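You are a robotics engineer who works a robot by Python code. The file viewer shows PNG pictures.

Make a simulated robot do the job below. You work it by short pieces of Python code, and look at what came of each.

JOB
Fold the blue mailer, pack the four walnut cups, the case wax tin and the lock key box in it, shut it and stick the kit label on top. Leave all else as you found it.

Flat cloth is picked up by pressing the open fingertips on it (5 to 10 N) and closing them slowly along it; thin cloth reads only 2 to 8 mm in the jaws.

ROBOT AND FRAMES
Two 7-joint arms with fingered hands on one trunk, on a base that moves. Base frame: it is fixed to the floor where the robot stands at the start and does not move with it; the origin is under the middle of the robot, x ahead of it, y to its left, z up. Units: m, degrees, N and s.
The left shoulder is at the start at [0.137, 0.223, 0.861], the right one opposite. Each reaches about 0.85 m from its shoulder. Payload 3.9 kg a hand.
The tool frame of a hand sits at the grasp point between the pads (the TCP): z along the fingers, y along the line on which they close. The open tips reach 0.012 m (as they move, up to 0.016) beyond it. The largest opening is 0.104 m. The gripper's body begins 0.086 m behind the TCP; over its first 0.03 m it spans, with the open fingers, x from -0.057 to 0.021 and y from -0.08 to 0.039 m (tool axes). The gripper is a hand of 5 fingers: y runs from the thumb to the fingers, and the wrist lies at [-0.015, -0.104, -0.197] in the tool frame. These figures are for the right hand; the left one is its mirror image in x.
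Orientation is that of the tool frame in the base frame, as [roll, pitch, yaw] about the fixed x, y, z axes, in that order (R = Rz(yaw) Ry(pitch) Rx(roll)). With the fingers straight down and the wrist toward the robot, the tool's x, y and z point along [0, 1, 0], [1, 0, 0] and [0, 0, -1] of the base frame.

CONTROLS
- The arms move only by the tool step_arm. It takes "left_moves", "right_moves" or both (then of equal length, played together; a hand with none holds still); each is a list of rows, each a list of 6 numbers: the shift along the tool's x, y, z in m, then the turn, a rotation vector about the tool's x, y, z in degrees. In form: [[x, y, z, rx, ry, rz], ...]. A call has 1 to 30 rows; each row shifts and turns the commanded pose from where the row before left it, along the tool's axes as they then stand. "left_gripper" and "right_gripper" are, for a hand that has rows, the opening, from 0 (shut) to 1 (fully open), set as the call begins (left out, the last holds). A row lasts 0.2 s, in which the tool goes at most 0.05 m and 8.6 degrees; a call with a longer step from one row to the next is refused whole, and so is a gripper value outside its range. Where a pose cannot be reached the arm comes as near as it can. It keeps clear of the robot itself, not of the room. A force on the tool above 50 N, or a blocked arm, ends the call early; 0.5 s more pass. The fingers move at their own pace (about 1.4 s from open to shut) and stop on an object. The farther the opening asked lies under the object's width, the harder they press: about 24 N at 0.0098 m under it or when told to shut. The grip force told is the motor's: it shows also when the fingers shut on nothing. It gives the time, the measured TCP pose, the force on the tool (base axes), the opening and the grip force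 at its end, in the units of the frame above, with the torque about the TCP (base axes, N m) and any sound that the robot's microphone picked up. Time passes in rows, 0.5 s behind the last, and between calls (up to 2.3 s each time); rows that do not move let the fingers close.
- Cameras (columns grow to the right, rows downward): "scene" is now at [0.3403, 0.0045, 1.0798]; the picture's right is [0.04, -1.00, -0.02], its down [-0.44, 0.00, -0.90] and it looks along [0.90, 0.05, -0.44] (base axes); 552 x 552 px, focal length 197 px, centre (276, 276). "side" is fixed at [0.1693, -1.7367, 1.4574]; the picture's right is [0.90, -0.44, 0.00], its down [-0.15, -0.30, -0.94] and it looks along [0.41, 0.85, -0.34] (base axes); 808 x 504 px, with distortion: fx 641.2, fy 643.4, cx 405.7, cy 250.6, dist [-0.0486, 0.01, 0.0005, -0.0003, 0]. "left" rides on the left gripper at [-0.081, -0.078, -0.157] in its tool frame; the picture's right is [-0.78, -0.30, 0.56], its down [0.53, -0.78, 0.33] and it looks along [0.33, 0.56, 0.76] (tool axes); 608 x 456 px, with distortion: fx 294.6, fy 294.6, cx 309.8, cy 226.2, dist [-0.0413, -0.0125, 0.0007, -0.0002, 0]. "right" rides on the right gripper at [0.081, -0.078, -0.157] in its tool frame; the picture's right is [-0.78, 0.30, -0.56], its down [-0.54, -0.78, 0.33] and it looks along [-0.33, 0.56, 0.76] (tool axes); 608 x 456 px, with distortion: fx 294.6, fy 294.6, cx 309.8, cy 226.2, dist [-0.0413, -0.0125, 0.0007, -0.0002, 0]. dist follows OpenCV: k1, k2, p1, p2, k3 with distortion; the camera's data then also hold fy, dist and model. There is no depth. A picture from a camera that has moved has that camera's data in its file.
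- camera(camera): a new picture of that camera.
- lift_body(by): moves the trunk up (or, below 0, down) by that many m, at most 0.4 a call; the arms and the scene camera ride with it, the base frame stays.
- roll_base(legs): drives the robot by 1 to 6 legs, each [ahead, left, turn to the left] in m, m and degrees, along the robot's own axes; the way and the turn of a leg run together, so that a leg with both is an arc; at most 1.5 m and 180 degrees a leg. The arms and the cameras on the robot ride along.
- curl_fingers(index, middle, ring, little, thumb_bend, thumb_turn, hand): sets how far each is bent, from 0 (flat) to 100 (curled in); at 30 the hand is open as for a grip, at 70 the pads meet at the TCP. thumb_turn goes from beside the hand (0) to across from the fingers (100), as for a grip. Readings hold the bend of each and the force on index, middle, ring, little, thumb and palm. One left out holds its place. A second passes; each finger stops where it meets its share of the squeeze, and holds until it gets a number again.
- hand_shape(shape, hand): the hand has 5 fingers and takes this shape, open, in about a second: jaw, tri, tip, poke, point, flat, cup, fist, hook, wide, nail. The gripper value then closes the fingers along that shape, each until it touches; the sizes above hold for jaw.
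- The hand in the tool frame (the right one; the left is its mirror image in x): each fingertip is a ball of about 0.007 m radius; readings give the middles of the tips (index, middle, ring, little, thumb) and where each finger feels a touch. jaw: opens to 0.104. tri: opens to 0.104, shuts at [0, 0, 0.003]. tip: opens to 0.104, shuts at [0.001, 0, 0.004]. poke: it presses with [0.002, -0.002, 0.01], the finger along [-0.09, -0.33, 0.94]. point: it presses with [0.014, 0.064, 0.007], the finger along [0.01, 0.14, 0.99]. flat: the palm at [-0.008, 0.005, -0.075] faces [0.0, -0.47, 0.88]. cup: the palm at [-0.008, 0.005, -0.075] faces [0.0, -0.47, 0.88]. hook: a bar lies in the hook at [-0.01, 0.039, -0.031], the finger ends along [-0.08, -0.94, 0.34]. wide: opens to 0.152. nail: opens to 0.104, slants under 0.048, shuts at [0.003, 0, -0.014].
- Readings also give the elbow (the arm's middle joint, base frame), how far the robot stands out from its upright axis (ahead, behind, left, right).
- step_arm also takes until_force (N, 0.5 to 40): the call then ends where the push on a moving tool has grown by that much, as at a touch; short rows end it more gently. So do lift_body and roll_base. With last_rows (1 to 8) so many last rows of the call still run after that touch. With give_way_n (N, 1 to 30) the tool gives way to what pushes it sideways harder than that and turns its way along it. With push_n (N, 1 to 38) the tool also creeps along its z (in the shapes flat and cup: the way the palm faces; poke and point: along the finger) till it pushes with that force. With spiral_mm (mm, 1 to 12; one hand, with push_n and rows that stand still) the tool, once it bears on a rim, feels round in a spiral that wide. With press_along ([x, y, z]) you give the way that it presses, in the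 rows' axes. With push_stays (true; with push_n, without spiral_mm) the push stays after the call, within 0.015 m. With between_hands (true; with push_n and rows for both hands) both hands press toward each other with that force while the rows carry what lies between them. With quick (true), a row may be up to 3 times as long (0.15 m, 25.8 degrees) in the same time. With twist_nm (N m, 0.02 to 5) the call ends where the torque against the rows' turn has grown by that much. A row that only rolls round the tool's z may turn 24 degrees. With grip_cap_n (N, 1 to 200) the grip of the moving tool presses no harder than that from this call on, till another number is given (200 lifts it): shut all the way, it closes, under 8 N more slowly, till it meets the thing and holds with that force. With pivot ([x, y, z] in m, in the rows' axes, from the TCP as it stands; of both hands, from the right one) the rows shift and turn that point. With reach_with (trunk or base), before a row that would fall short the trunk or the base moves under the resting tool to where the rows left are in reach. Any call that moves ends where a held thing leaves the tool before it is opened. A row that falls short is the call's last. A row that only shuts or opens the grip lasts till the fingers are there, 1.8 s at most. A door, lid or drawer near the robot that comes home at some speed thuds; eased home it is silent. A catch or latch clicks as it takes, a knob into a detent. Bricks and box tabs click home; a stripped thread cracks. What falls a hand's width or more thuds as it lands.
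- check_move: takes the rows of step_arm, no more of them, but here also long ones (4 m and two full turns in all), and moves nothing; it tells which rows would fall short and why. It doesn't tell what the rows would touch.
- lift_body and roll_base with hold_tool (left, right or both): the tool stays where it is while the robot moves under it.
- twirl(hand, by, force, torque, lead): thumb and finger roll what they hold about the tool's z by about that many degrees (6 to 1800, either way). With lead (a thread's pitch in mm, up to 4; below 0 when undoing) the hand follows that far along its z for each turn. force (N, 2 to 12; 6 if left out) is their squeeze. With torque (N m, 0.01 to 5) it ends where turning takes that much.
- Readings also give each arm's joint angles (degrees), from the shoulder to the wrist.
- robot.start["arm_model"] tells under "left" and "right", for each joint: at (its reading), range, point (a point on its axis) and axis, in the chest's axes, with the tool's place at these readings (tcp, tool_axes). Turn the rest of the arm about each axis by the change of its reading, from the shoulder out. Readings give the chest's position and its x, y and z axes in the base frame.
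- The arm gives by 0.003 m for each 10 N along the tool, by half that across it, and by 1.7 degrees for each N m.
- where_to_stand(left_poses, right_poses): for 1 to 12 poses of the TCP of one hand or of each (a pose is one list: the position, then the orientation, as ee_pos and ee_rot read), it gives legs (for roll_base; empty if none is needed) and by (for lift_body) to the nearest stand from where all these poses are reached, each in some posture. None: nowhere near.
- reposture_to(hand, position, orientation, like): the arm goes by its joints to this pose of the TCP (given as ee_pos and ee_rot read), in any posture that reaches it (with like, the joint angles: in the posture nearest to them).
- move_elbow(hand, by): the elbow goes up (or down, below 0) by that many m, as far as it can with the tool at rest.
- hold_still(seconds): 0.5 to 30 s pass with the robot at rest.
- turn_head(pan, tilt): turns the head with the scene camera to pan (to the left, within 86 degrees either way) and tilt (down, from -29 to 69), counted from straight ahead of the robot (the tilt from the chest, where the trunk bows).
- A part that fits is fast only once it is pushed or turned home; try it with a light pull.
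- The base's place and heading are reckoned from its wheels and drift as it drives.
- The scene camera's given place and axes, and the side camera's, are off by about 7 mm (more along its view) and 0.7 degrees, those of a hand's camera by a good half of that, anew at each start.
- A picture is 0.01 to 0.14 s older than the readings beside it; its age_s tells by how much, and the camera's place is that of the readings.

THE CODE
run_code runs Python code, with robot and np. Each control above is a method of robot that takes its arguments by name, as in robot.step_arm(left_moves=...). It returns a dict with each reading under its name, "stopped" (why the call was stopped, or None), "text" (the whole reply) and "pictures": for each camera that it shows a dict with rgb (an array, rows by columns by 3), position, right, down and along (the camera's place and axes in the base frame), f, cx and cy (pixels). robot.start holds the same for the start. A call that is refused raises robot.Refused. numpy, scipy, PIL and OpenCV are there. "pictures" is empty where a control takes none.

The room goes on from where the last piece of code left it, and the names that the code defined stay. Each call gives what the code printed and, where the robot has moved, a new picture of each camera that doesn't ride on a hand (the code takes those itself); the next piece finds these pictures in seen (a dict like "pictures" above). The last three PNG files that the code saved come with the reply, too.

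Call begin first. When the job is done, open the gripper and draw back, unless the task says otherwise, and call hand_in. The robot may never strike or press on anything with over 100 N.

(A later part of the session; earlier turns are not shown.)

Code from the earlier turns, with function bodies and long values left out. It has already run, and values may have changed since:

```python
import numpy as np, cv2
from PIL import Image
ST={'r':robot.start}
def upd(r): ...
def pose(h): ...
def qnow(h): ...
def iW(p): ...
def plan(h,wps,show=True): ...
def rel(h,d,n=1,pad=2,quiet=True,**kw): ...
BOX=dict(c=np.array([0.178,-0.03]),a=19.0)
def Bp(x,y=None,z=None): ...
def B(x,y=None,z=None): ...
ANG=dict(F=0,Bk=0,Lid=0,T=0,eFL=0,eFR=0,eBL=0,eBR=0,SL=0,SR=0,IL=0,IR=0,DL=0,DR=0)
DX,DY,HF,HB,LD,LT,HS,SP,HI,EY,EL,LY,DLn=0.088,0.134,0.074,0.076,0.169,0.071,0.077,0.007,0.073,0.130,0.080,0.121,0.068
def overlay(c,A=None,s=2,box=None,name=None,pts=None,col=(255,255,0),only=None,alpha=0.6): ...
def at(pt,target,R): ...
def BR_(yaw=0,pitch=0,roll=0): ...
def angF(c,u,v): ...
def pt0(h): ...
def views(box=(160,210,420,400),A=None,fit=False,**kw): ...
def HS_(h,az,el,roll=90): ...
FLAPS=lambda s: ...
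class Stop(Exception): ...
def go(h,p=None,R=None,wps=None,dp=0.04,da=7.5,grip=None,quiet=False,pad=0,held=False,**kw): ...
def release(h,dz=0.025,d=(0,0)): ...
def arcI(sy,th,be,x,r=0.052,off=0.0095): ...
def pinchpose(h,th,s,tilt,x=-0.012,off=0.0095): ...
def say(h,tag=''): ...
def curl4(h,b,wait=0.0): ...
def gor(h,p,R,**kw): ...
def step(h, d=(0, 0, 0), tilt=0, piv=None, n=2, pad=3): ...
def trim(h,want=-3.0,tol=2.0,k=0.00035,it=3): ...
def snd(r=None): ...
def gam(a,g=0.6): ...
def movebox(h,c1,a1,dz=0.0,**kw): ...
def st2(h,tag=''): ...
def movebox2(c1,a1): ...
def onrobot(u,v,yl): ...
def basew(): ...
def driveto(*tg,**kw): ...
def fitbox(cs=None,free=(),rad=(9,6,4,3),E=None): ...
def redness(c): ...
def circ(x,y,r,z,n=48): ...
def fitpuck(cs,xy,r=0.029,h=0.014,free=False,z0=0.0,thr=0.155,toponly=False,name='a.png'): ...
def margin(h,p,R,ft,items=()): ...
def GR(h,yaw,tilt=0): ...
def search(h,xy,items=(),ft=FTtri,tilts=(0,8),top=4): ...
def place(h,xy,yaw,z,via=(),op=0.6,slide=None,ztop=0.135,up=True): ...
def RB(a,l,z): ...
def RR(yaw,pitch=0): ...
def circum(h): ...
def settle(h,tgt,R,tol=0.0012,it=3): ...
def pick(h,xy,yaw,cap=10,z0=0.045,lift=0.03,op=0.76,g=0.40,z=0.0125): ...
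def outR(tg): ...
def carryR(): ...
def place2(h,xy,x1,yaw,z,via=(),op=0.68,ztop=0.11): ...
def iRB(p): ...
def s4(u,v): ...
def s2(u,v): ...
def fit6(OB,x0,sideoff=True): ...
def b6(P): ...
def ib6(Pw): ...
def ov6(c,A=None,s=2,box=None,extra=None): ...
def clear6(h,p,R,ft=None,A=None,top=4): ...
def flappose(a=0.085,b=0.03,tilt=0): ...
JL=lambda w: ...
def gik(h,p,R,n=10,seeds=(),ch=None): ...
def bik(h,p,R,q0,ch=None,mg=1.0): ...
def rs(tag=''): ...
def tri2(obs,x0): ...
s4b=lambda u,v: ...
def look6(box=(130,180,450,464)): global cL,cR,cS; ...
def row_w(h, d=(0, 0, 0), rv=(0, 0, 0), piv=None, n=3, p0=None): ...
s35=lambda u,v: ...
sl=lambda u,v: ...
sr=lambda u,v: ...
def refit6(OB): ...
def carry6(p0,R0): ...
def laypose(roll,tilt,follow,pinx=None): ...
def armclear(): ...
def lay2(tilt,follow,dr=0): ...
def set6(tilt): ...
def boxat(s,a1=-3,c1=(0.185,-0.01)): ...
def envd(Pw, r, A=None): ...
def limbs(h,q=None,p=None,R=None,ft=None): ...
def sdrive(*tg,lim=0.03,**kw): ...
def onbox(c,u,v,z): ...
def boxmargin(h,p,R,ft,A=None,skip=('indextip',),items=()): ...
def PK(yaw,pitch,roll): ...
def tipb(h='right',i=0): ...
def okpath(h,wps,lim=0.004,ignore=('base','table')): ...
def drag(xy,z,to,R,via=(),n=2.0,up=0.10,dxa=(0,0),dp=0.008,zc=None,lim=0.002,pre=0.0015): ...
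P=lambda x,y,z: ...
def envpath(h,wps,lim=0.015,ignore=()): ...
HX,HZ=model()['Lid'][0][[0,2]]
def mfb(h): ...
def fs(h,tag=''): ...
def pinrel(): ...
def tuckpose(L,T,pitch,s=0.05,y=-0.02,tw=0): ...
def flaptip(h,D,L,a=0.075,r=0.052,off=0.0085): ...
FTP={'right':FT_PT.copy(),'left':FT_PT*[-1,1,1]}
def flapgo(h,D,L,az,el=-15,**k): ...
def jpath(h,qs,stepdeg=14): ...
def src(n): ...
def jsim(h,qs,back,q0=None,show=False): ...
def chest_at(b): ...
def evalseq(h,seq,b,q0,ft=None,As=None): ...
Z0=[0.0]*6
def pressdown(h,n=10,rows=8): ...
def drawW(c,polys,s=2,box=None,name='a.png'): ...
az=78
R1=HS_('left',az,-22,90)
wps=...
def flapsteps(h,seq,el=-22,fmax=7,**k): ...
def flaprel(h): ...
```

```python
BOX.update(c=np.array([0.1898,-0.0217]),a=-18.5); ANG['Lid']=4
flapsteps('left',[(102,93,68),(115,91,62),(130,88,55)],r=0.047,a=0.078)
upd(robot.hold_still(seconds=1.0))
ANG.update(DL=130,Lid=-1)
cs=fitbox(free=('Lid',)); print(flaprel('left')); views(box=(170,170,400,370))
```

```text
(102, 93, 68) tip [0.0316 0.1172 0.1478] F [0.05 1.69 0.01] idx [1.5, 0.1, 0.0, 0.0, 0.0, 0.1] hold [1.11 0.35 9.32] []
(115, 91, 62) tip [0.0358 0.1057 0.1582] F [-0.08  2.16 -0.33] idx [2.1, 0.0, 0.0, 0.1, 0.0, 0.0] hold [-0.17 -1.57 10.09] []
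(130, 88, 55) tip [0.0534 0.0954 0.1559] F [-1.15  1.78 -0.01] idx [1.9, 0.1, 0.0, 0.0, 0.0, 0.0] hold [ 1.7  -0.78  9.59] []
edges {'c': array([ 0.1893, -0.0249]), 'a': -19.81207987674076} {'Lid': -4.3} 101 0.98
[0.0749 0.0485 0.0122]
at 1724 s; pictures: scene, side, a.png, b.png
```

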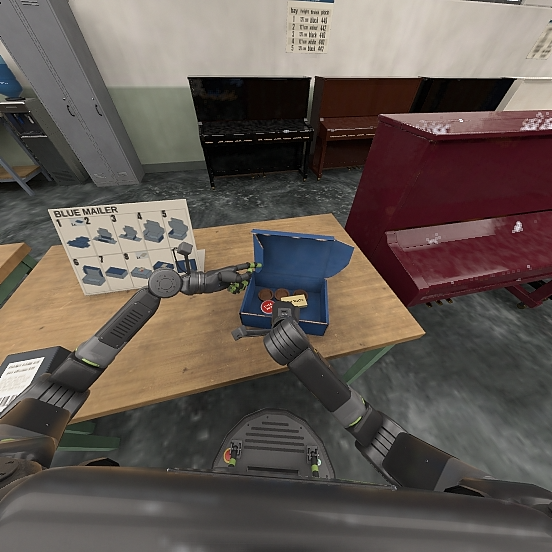

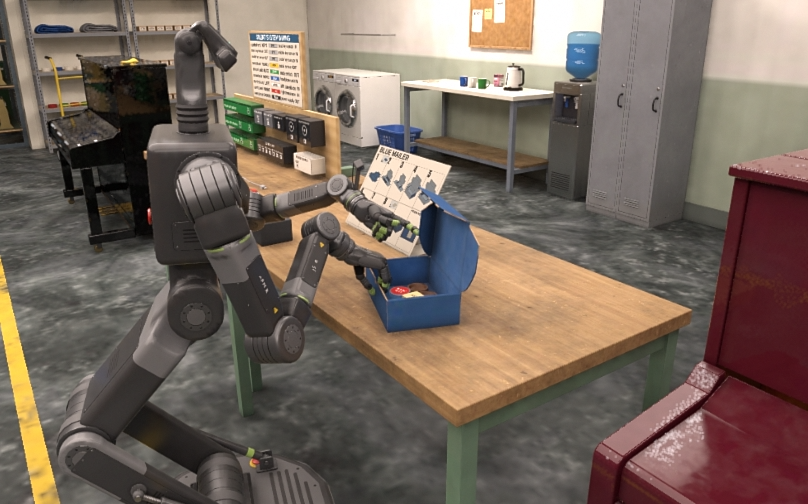

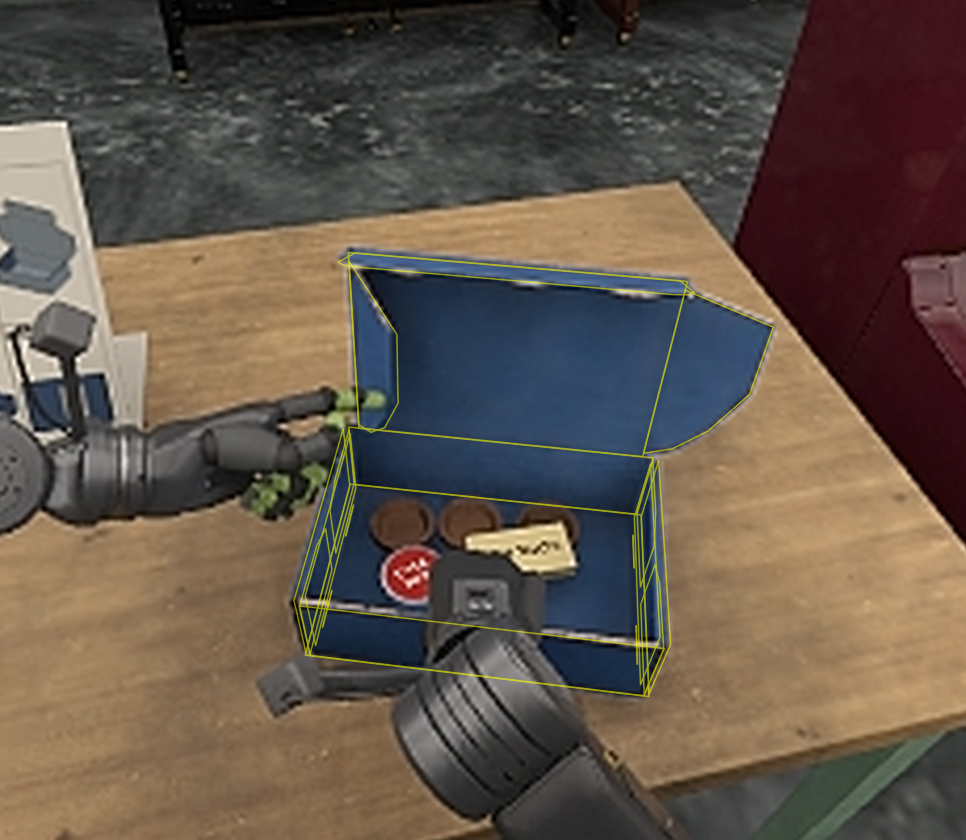

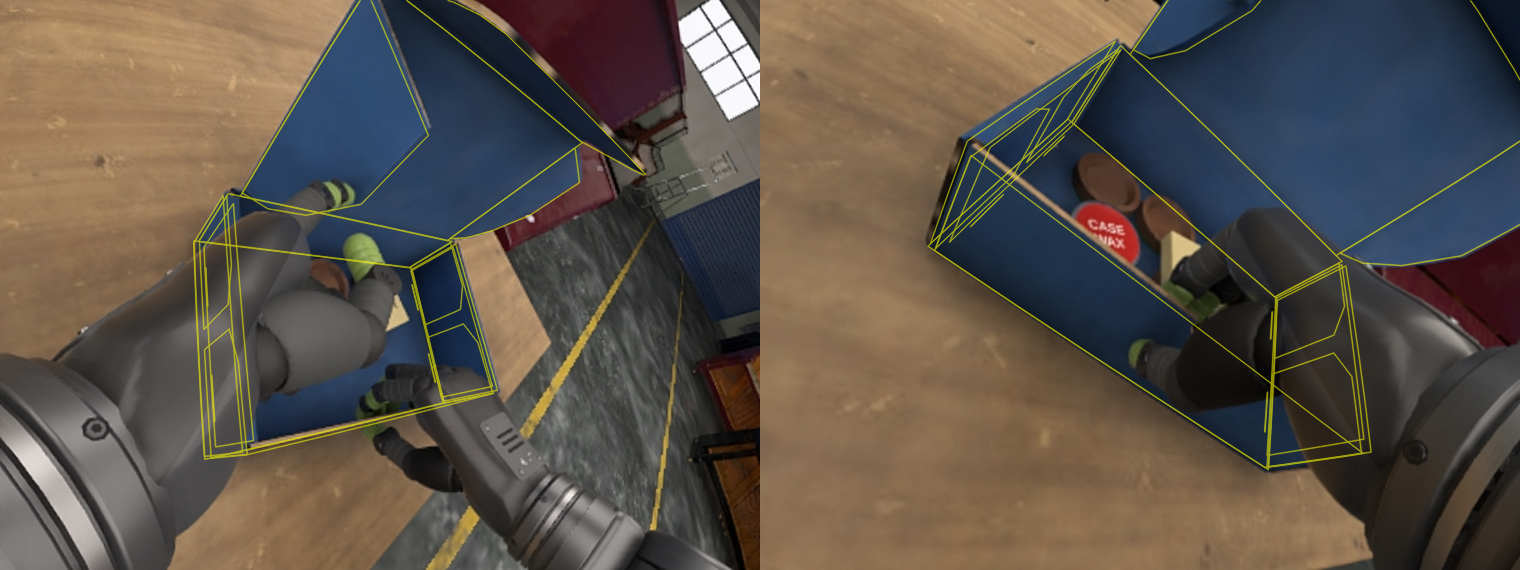

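```python
flapsteps('left',[(115,90,60),(100,93,66),(88,93,68),(70,93,68)],r=0.047,a=0.078)
ANG.update(DL=90,Lid=4)
cs=fitbox(free=('Lid',)); cs=views(box=(200,210,330,320))
```

```text
(115, 90, 60) tip [0.0441 0.1095 0.1547] F [-0.36  0.89  0.12] idx [1.1, 0.1, 0.0, 0.1, 0.0, 0.1] hold [ 1.06 -0.49  9.86] []
(100, 93, 66) tip [0.0383 0.1194 0.1505] F [-0.54  0.14 -0.16] idx [0.5, 0.0, 0.1, 0.0, 0.0, 0.0] hold [ 1.18 -1.06  9.58] []
(88, 93, 68) tip [0.0358 0.1293 0.1538] F [-0.11 -0.01 -0.21] idx [0.0, 0.0, 0.0, 0.0, 0.0, 0.0] hold [ 0.61 -1.94  9.92] []
(70, 93, 68) tip [0.0443 0.1438 0.1514] F [0.13 0.1  0.33] idx [0.0, 0.0, 0.1, 0.0, 0.0, 0.1] hold [ 0.46 -1.99  9.66] []
edges {'c': array([ 0.1885, -0.0249]), 'a': -19.885372418344307} {'Lid': -1.3} 128 0.96
at 1731 s; pictures: scene, side, a.png, b.png
```

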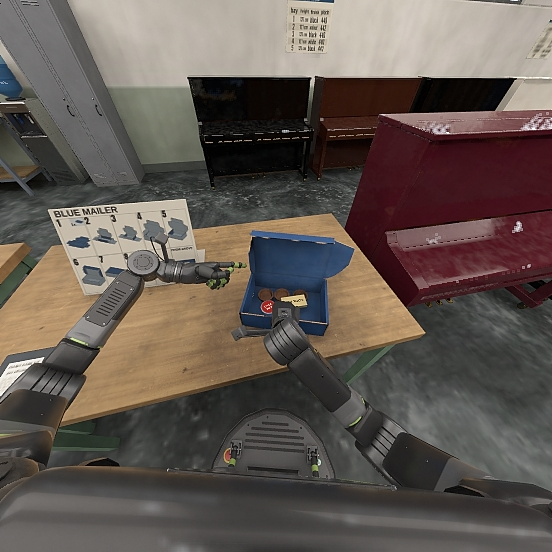

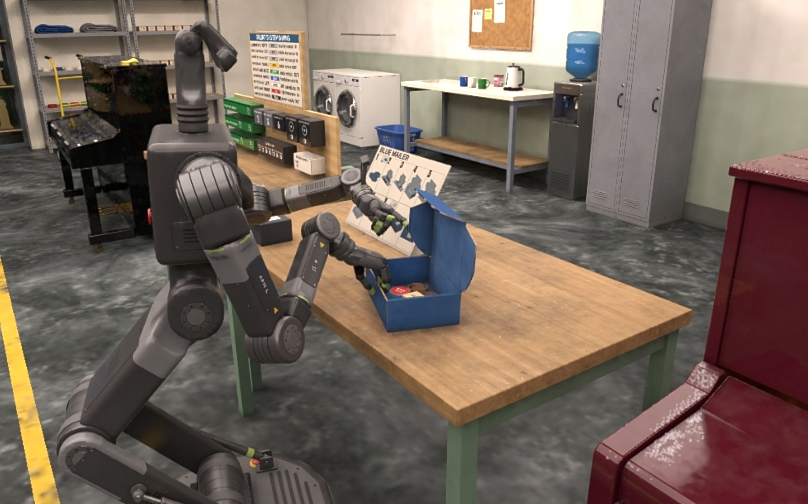

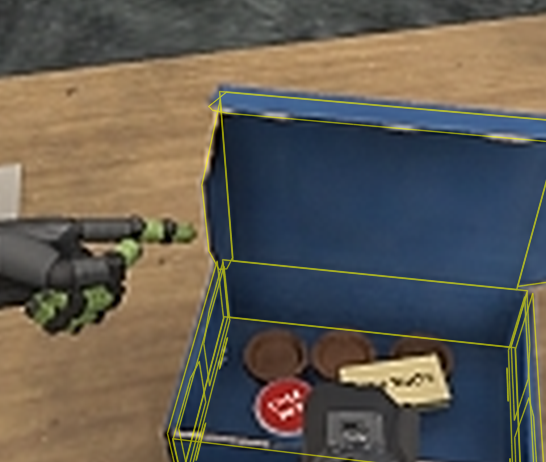

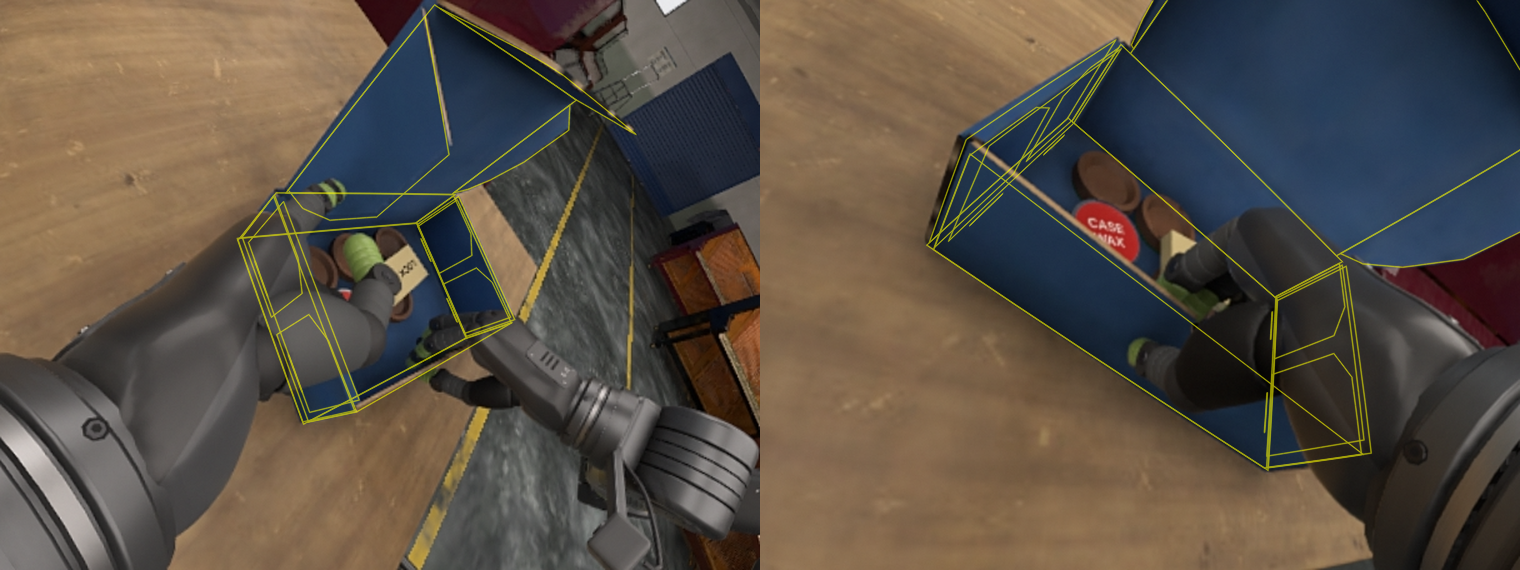

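```python
def zoomcmp(c,key,vals,box,s=8,name='a.png',only=None,g=0.7):
    ims=[]
    c2=dict(c); c2['rgb']=(255*(c['rgb']/255.)**g).astype(np.uint8)
    ims.append(np.array(Image.fromarray(c2['rgb']).crop(box).resize(((box[2]-box[0])*s,(box[3]-box[1])*s),Image.BICUBIC)))
    for v in vals: ims.append(np.array(overlay(c2,{key:v},s=s,box=box,only=only or (key,))))
    Image.fromarray(np.hstack(ims)).save(name)
zoomcmp(cs[0],'DL',(90,95,100),(238,225,278,295),s=9)
zoomcmp(cs[1],'DL',(90,95,100),(220,0,400,200),s=2,name='b.png')
```

```text
at 1731 s; pictures: a.png, b.png
```

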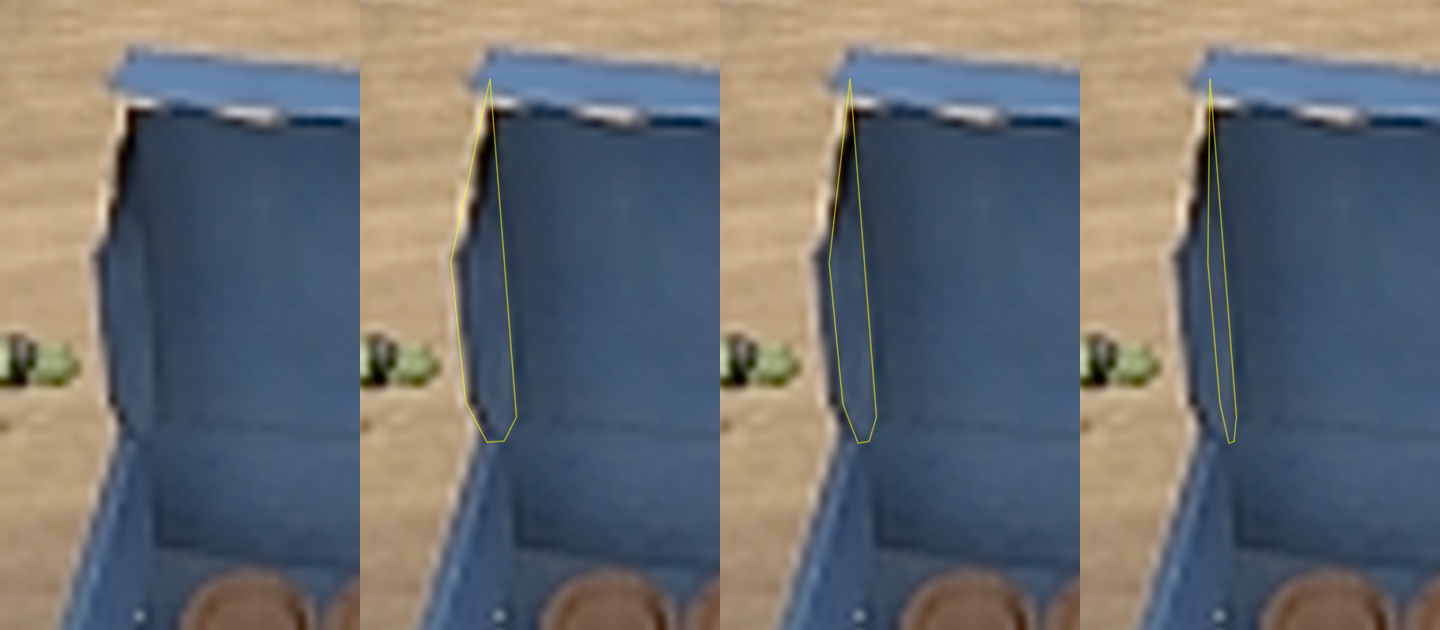

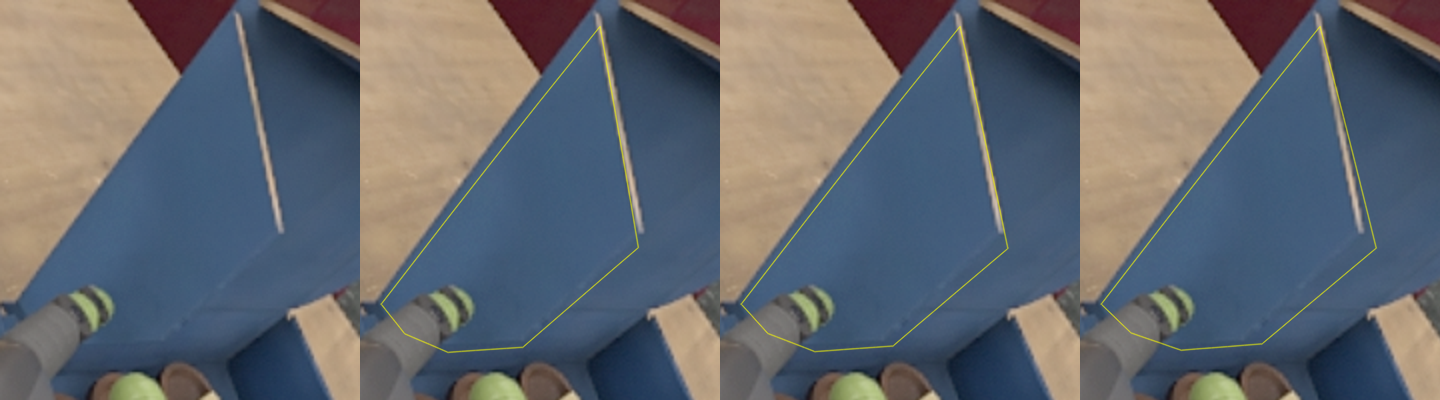

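```python
flapsteps('left',[(100,88,66),(118,86,60),(132,85,54),(139,85,52)],r=0.047,a=0.078,fmax=5)
upd(robot.hold_still(seconds=1.0))
flapsteps('left',[(125,86,56),(108,88,62),(98,88,66),(75,90,68)],r=0.047,a=0.078)
ANG.update(DL=96)
cs=fitbox(free=('Lid',))
zoomcmp(cs[0],'DL',(90,95,100),(238,225,278,295),s=9)
zoomcmp(cs[1],'DL',(90,95,100),(220,0,400,200),s=2,name='b.png')
```

```text
(100, 88, 66) tip [0.0456 0.1212 0.1586] F [-0.44  0.51 -0.05] idx [0.3, 0.0, 0.0, 0.0, 0.0, 0.0] hold [ 0.21 -1.92  9.33] []
(118, 86, 60) tip [0.0452 0.1035 0.153 ] F [-0.39  1.37 -0.18] idx [1.2, 0.0, 0.0, 0.0, 0.0, 0.0] hold [ 0.62 -2.91  9.5 ] []
(132, 85, 54) tip [0.0587 0.0956 0.162 ] F [-1.39  0.89 -0.16] idx [1.8, 0.0, 0.0, 0.0, 0.1, 0.0] hold [ 1.73 -0.84  9.42] []
(139, 85, 52) tip [0.0582 0.0898 0.1601] F [-1.35  1.22 -0.07] idx [1.7, 0.0, 0.1, 0.0, 0.0, 0.1] hold [ 2.14 -0.85  9.56] []
(125, 86, 56) tip [0.0537 0.0999 0.1618] F [-0.98  0.91 -0.04] idx [1.2, 0.0, 0.0, 0.1, 0.0, 0.0] hold [1.57 0.8  9.62] []
(108, 88, 62) tip [0.0477 0.1147 0.1552] F [0.01 0.15 0.24] idx [0.3, 0.0, 0.0, 0.1, 0.0, 0.0] hold [1.24 1.66 9.69] []
(98, 88, 66) tip [0.0446 0.1206 0.1579] F [ 0.09  0.32 -0.35] idx [0.0, 0.0, 0.0, 0.0, 0.0, 0.0] hold [ 1.16  1.96 10.41] []
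(75, 90, 68) tip [0.0457 0.1404 0.1549] F [ 0.45 -0.12  0.26] idx [0.0, 0.1, 0.1, 0.0, 0.0, 0.0] hold [0.89 2.03 9.6 ] []
edges {'c': array([ 0.1885, -0.0244]), 'a': -19.92210124716033} {'Lid': -5.1} 111 1.04
at 1748 s; pictures: scene, side, a.png, b.png
```

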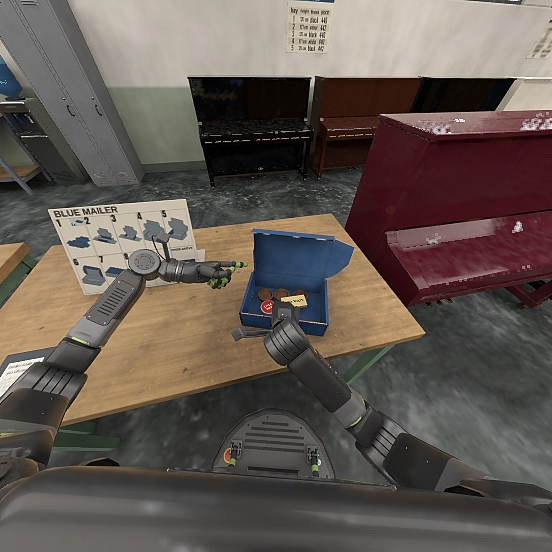

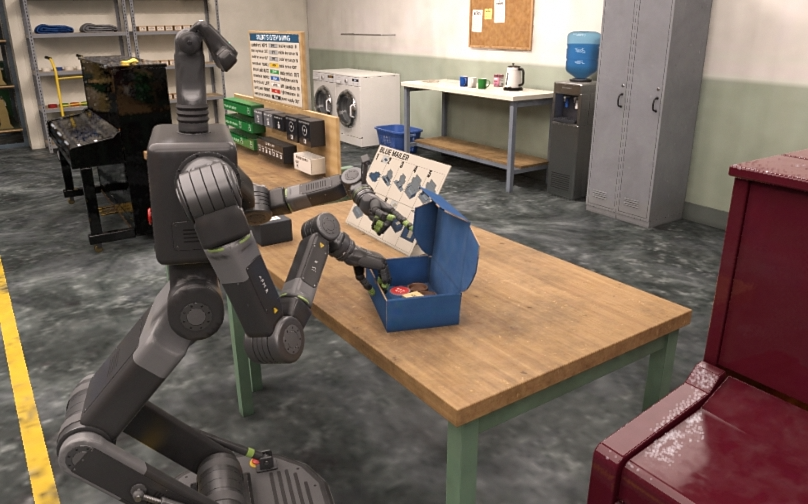

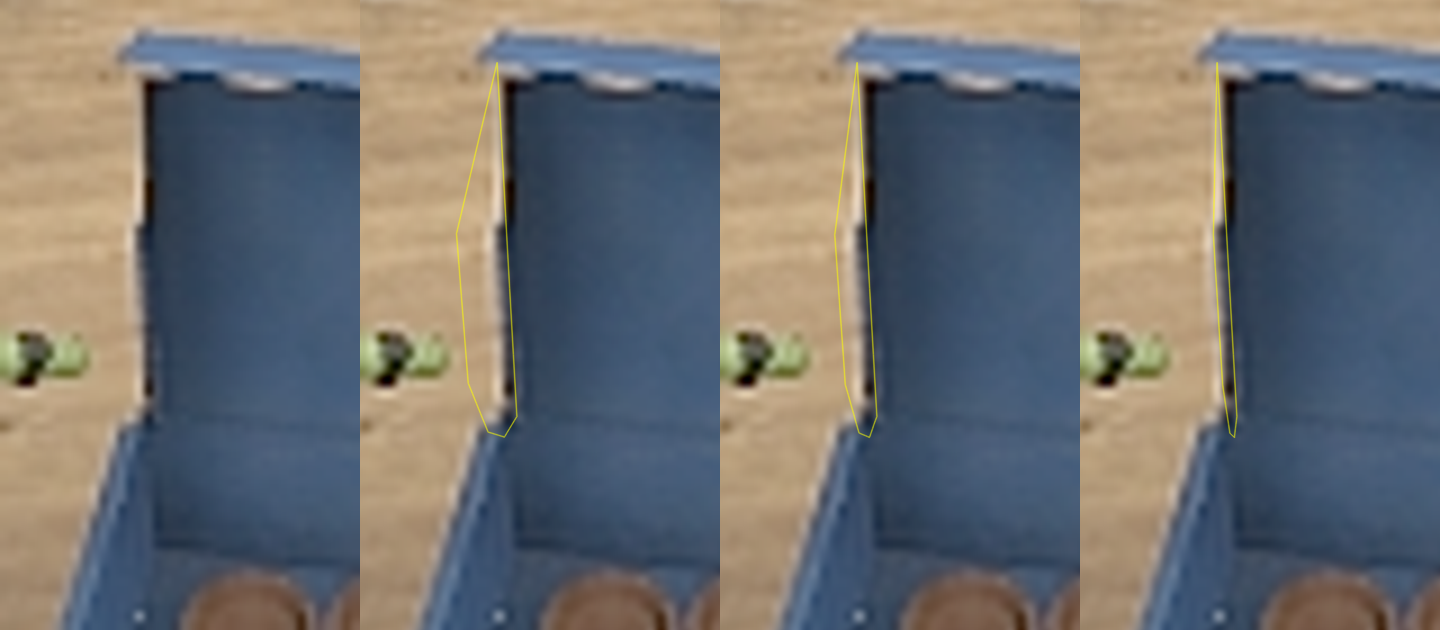

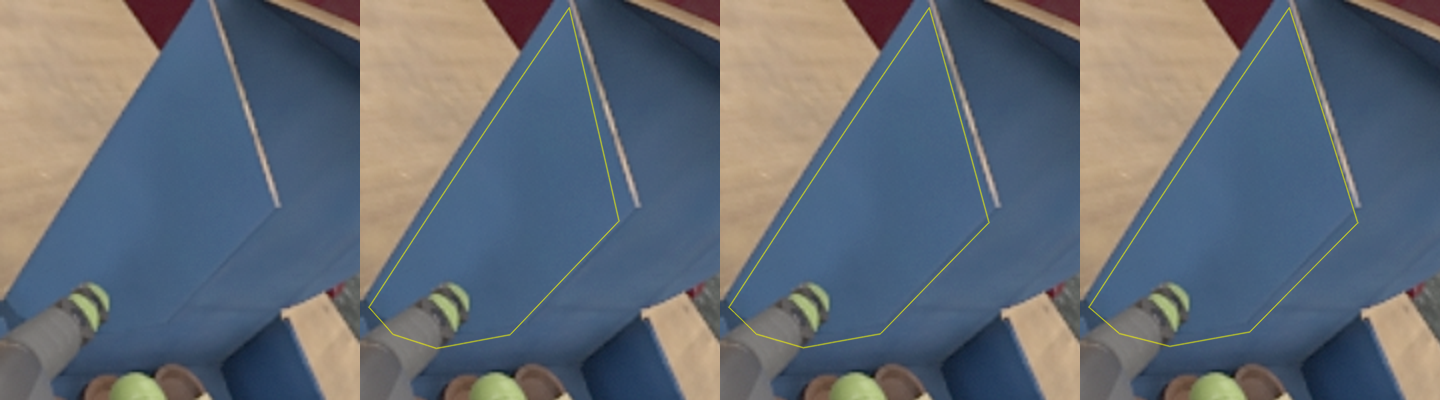

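```python
ANG.update(DL=100)
R1=HS_('left',68,-22,90)
wps=[(at(FTP['left'][0],Bp(0.02,0.21,0.18),R1),R1)]
envpath('left',wps,lim=0.01); go('left',wps=wps,dp=0.025,quiet=True)
rel('right',(0,0,0.002),n=1,pad=2) ; fs('right')
upd(robot.step_arm(right_moves=[Z0]*5,right_gripper=0.33)); fs('right','open')
p,R=pose('right'); gor('right',p+[0,0,0.09],R,dp=0.02,quiet=True,pad=1); fs('right','up')
cs=fitbox(free=('Lid','T','DR')); views(box=(170,170,400,370))
```

```text
clearance [('box', 0.057), ('disp', 0.071), ('table', 0.119)] [ 26.  51. -15.  94. 115. -76.  26.]
 [-0.0887  0.0167  0.041 ] [1.42 2.53 6.14] [12.6, 4.5, 3.1, 1.7, 20.5, 0.0] []
open [-0.0886  0.0165  0.0414] [0.   0.37 0.14] [0.1, 0.0, 0.0, 0.0, 0.0, 0.0] []
up [-0.0892  0.0158  0.1271] [ 0.13  0.84 -0.3 ] [0.0, 0.0, 0.1, 0.0, 0.0, 0.0] []
edges {'c': array([ 0.1878, -0.0255]), 'a': -19.869807568906428} {'Lid': -5.0, 'T': 68.4, 'DR': 0.4} 128 1.05
at 1754 s; pictures: scene, side, a.png, b.png
```

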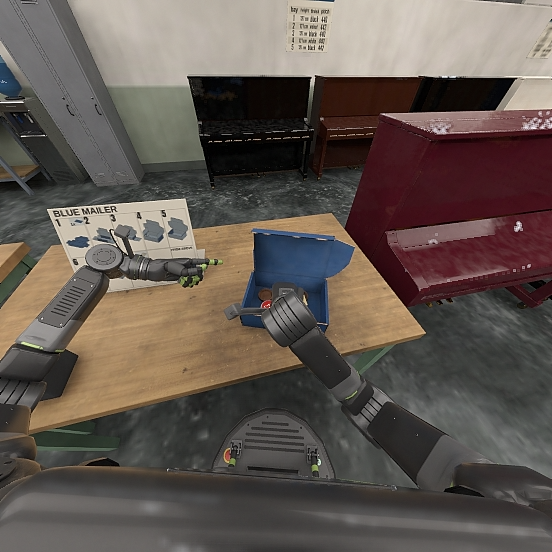

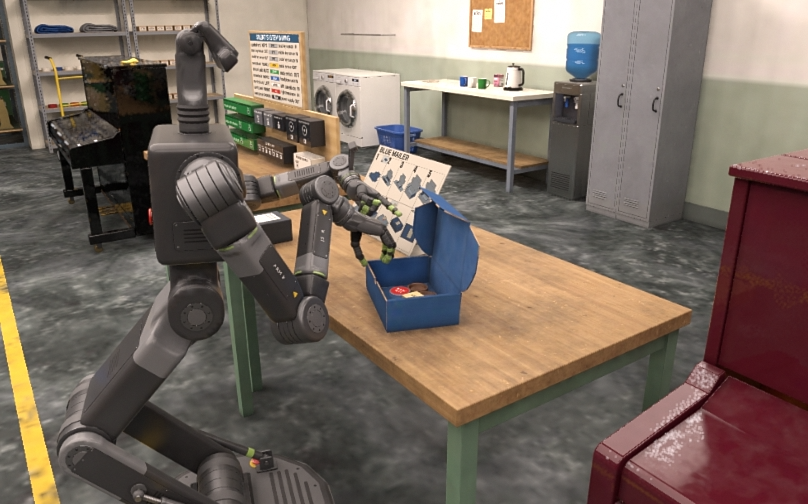

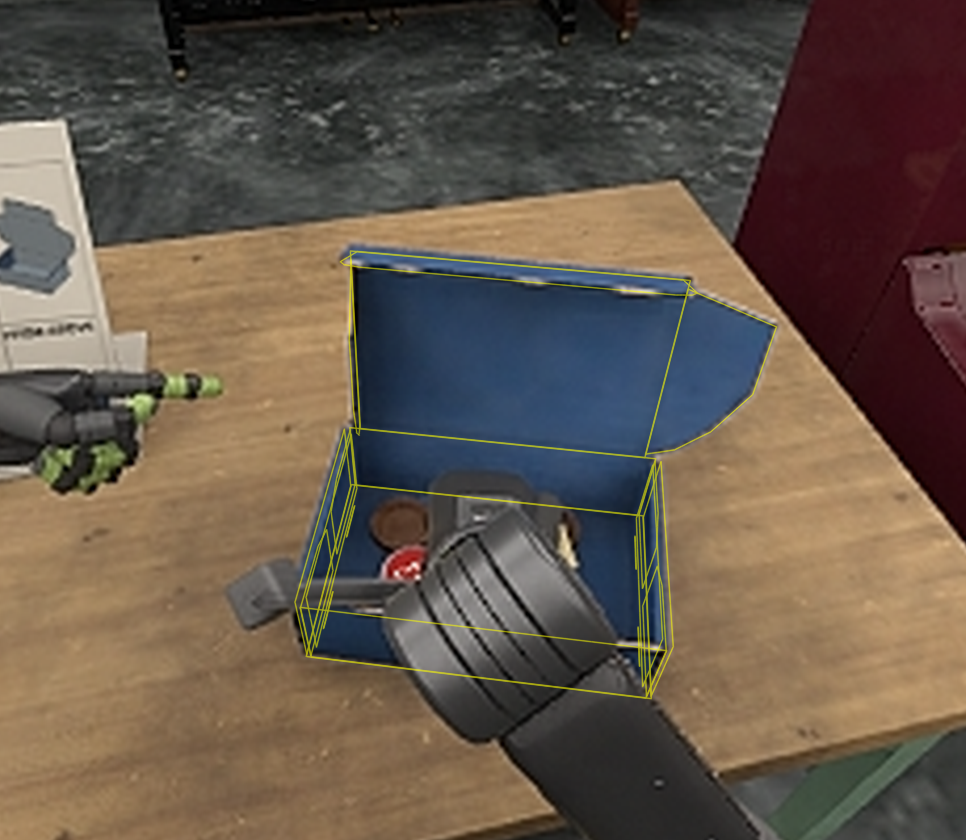

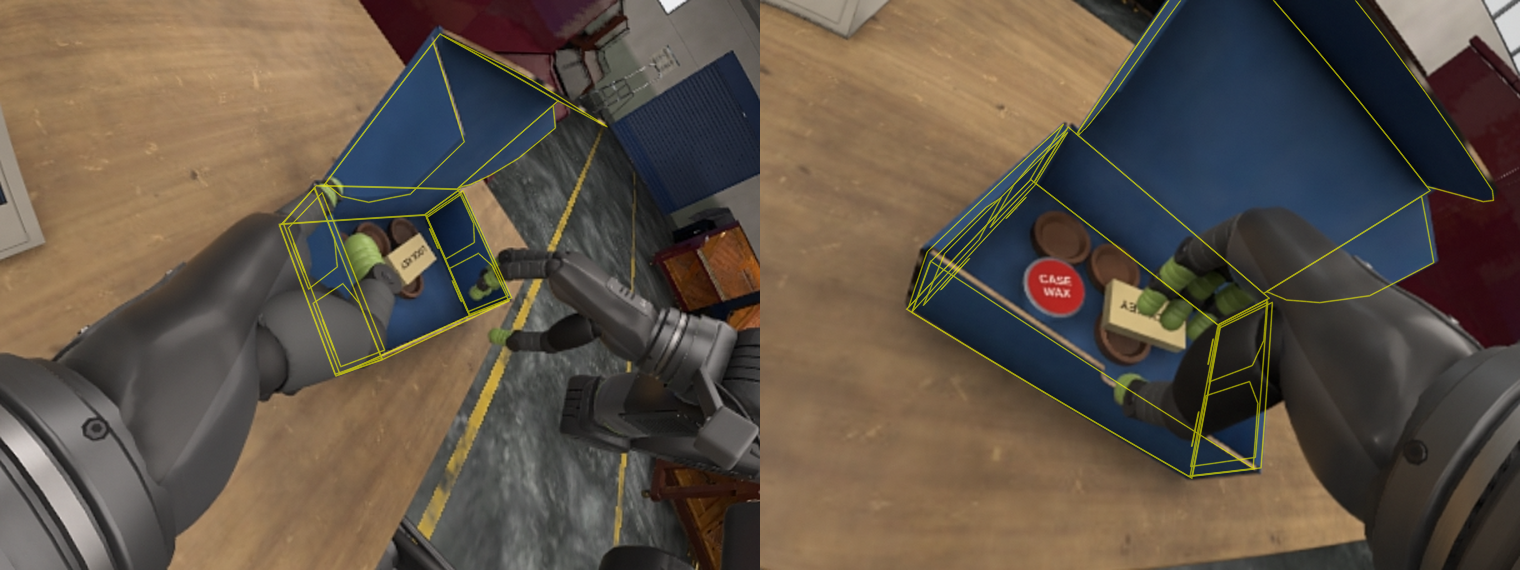

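```python
def tryw(h,wps,**k):
    try: envpath(h,wps,**k); return True
    except Stop as e: print('  X',str(e)[:200]); return False
Re=HS_('right',70,-22,90); pe=at(FTP['right'][0],Bp(0.03,-0.24,0.18),Re)
for nm,wps in dict(
  a=[(B(-0.08,-0.06,0.16),BR_(35,10)),(B(-0.06,-0.18,0.19),BR_(70,15)),(pe,Re)],
  b=[(B(-0.08,-0.03,0.16),BR_(45,0)),(B(-0.07,-0.15,0.18),BR_(80,0)),(pe,Re)],
  c=[(B(-0.08,-0.03,0.16),BR_(45,20)),(B(-0.07,-0.15,0.20),BR_(70,30)),(pe,Re)],
  ).items():
    print(nm); plan('right',wps); tryw('right',wps)
```

```text
a
 q [ 27.  17. -26. 135.  26. -99.  15.] err 0.000 elbow [-0.192 -0.22   0.103] wrist [-0.036 -0.105  0.336]
 q [ 27.  35.  -1. 118.  81. -91. -29.] err 0.000 elbow [-0.239 -0.315  0.149] wrist [-0.016 -0.301  0.353]
 q [ 16.  37.  15.  96. 101. -95.  31.] err 0.000 elbow [-0.29  -0.312  0.135] wrist [-0.045 -0.439  0.261]
clearance [('box', 0.049), ('table', 0.115), ('piano', 0.161)] [ 16.  36.  16.  96. 100. -96.  31.]
b
 q [  35.    9.  -28.  125.   31. -109.    8.] err 0.000 elbow [-0.14  -0.189  0.118] wrist [ 0.014 -0.085  0.357]
 q [  38.   24.   -9.  115.   71. -112.  -29.] err 0.000 elbow [-0.165 -0.275  0.149] wrist [ 0.032 -0.241  0.377]
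 q [  21.   25.   25.   96.   90. -109.   32.] err 0.000 elbow [-0.246 -0.269  0.111] wrist [-0.045 -0.439  0.261]
clearance [('box', 0.05), ('table', 0.109), ('piano', 0.159)] [  21.   25.   25.   96.   90. -109.   32.]
c
 q [ 25.  24. -30. 135.  31. -79.  12.] err 0.000 elbow [-0.219 -0.251  0.108] wrist [-0.041 -0.111  0.309]
 q [ 19.  47.  -6. 121.  95. -64. -34.] err 0.000 elbow [-0.299 -0.349  0.173] wrist [-0.039 -0.298  0.319]
 q [ 13.  58.  -4.  96. 121. -74.  23.] err 0.000 elbow [-0.338 -0.377  0.213] wrist [-0.045 -0.439  0.261]
clearance [('box', 0.048), ('table', 0.119), ('piano', 0.161)] [ 13.  57.  -3.  96. 120. -74.  23.]
at 1754 s; pictures: scene, side
```

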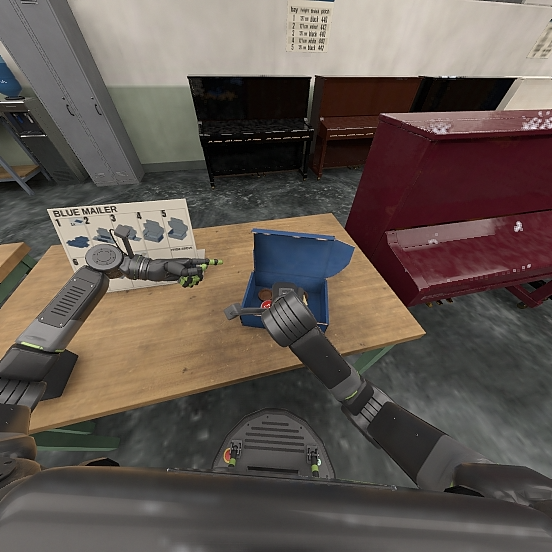

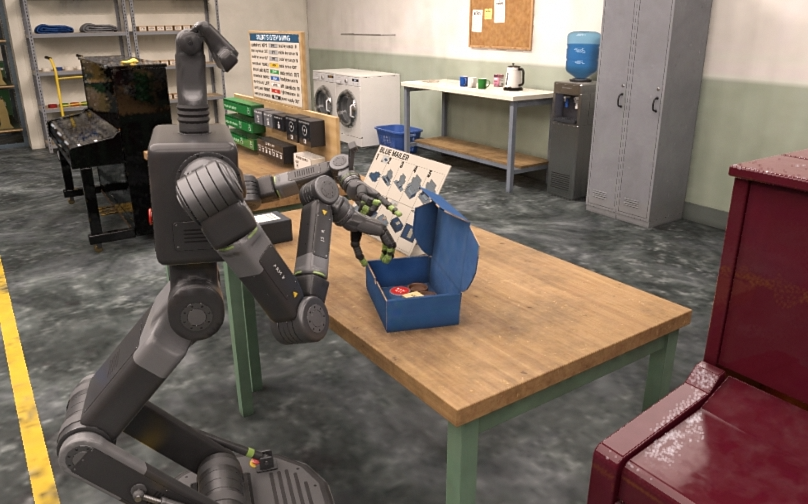

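```python
wps=[(B(-0.08,-0.06,0.16),BR_(35,12)),(B(-0.06,-0.18,0.19),BR_(70,20)),(pe,Re)]
envpath('right',wps)
for w in wps:
    go('right',*w,dp=0.025,da=6,quiet=True); print(qnow('right'),snd())
pt0('right'); upd(robot.hand_shape(shape='jaw',hand='left')); upd(robot.step_arm(left_moves=[Z0]*4,left_gripper=0.33,grip_cap_n=200))
wl=[(B(-0.06,0.20,0.19),BR_(-65,20)),(B(-0.08,0.06,0.16),BR_(-35,12)),(B(-0.087,-0.018,0.12),BR_(0,8))]
plan('left',wl); tryw('left',wl)
```

```text
clearance [('box', 0.049), ('table', 0.116), ('piano', 0.161)] [ 15.  42.  11.  96. 105. -90.  30.]
[ 30.3  24.3 -31.4 136.1  28.7 -92.7  22.3] ['stops so far: 1, the hardest at 54 N']
[ 23.8  45.9  -5.3 118.3  89.9 -75.8 -30.9] ['stops so far: 1, the hardest at 54 N']
[ 12.9  52.    2.6  97.2 114.2 -79.4  26.7] ['stops so far: 1, the hardest at 54 N']
right [[0.0119, 0.0984, -0.0271], [-0.0107, -0.0076, -0.0574], [-0.0245, -0.0093, -0.0628], [-0.0368, -0.01, -0.0665], [0.0226, 0.0349, -0.035]]
 q [ 32.  48. -15. 111.  94. -73. -35.] err 0.000 elbow [-0.001  0.527  0.199] wrist [0.199 0.349 0.34 ]
 q [ 38.  30. -39. 131.  37. -83.  24.] err 0.000 elbow [0.027 0.428 0.155] wrist [0.063 0.184 0.331]
 q [  38.    5.  -58.  122.   -4. -110.   54.] err 0.000 elbow [0.005 0.289 0.121] wrist [-0.018  0.046  0.301]
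clearance [('box', 0.036), ('table', 0.055), ('disp', 0.077)] [  38.    5.  -58.  122.   -5. -110.   54.]
at 1769 s; pictures: scene, side
```

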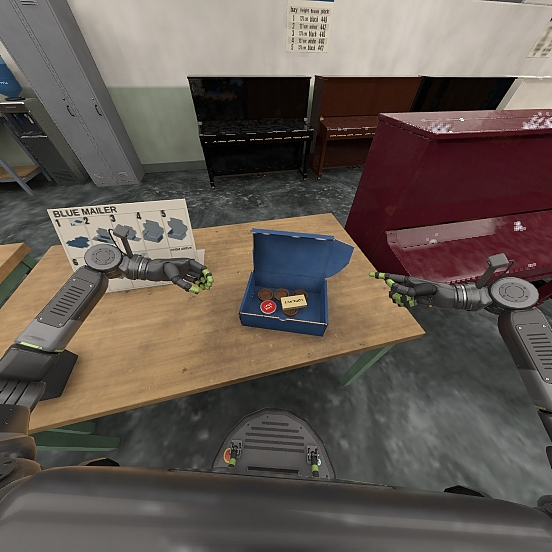

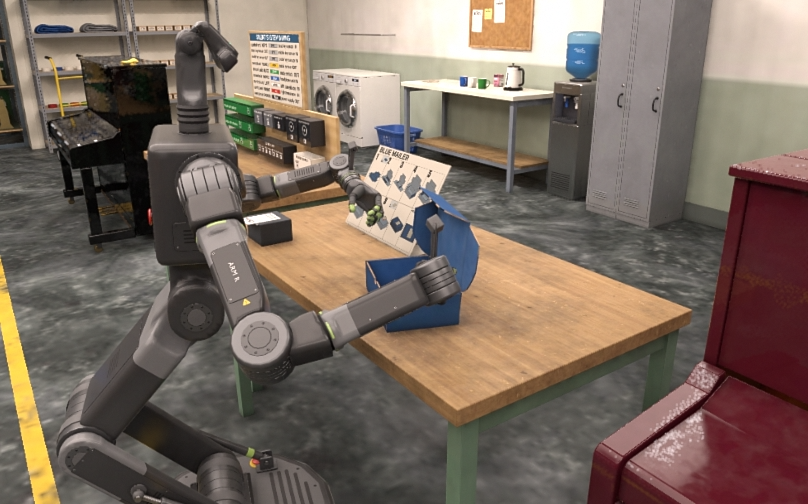

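```python
for w in wl:
    go('left',*w,dp=0.025,da=6,quiet=True); print(qnow('left'),iW(ST['r']['left_elbow']).round(3),snd())
cs=fitbox(free=('Lid','T','DR'))
Rh=BR_(0,8); ph=B(-0.0875,-0.018,0.047)
plan('left',[(ph,Rh)]); tryw('left',[(ph,Rh)],ignore=('box',))
views(box=(170,170,400,370))
```

```text
[ 31.2  48.6 -14.3 111.9  93.8 -72.5 -35.1] [-0.005  0.53   0.199] ['stops so far: 1, the hardest at 54 N']
[ 37.3  29.4 -38.2 132.   36.8 -84.3  23.4] [0.025 0.426 0.151] ['stops so far: 1, the hardest at 54 N']
[  36.3    5.2  -57.4  122.9   -5.6 -109.6   52.7] [-0.003  0.29   0.116] ['stops so far: 1, the hardest at 54 N']
edges {'c': array([ 0.19  , -0.0221]), 'a': -22.21907929141604} {'Lid': -6.0, 'T': 71.7, 'DR': -6.4} 141 0.98
 q [ 30.  12. -60. 118.  -7. -96.  55.] err 0.000 elbow [-0.024  0.332  0.099] wrist [-0.013  0.058  0.228]
clearance [('table', 0.032), ('disp', 0.216), ('card', 0.342)] [ 30.  12. -60. 118.  -7. -96.  55.]
at 1776 s; pictures: scene, side, a.png, b.png
```

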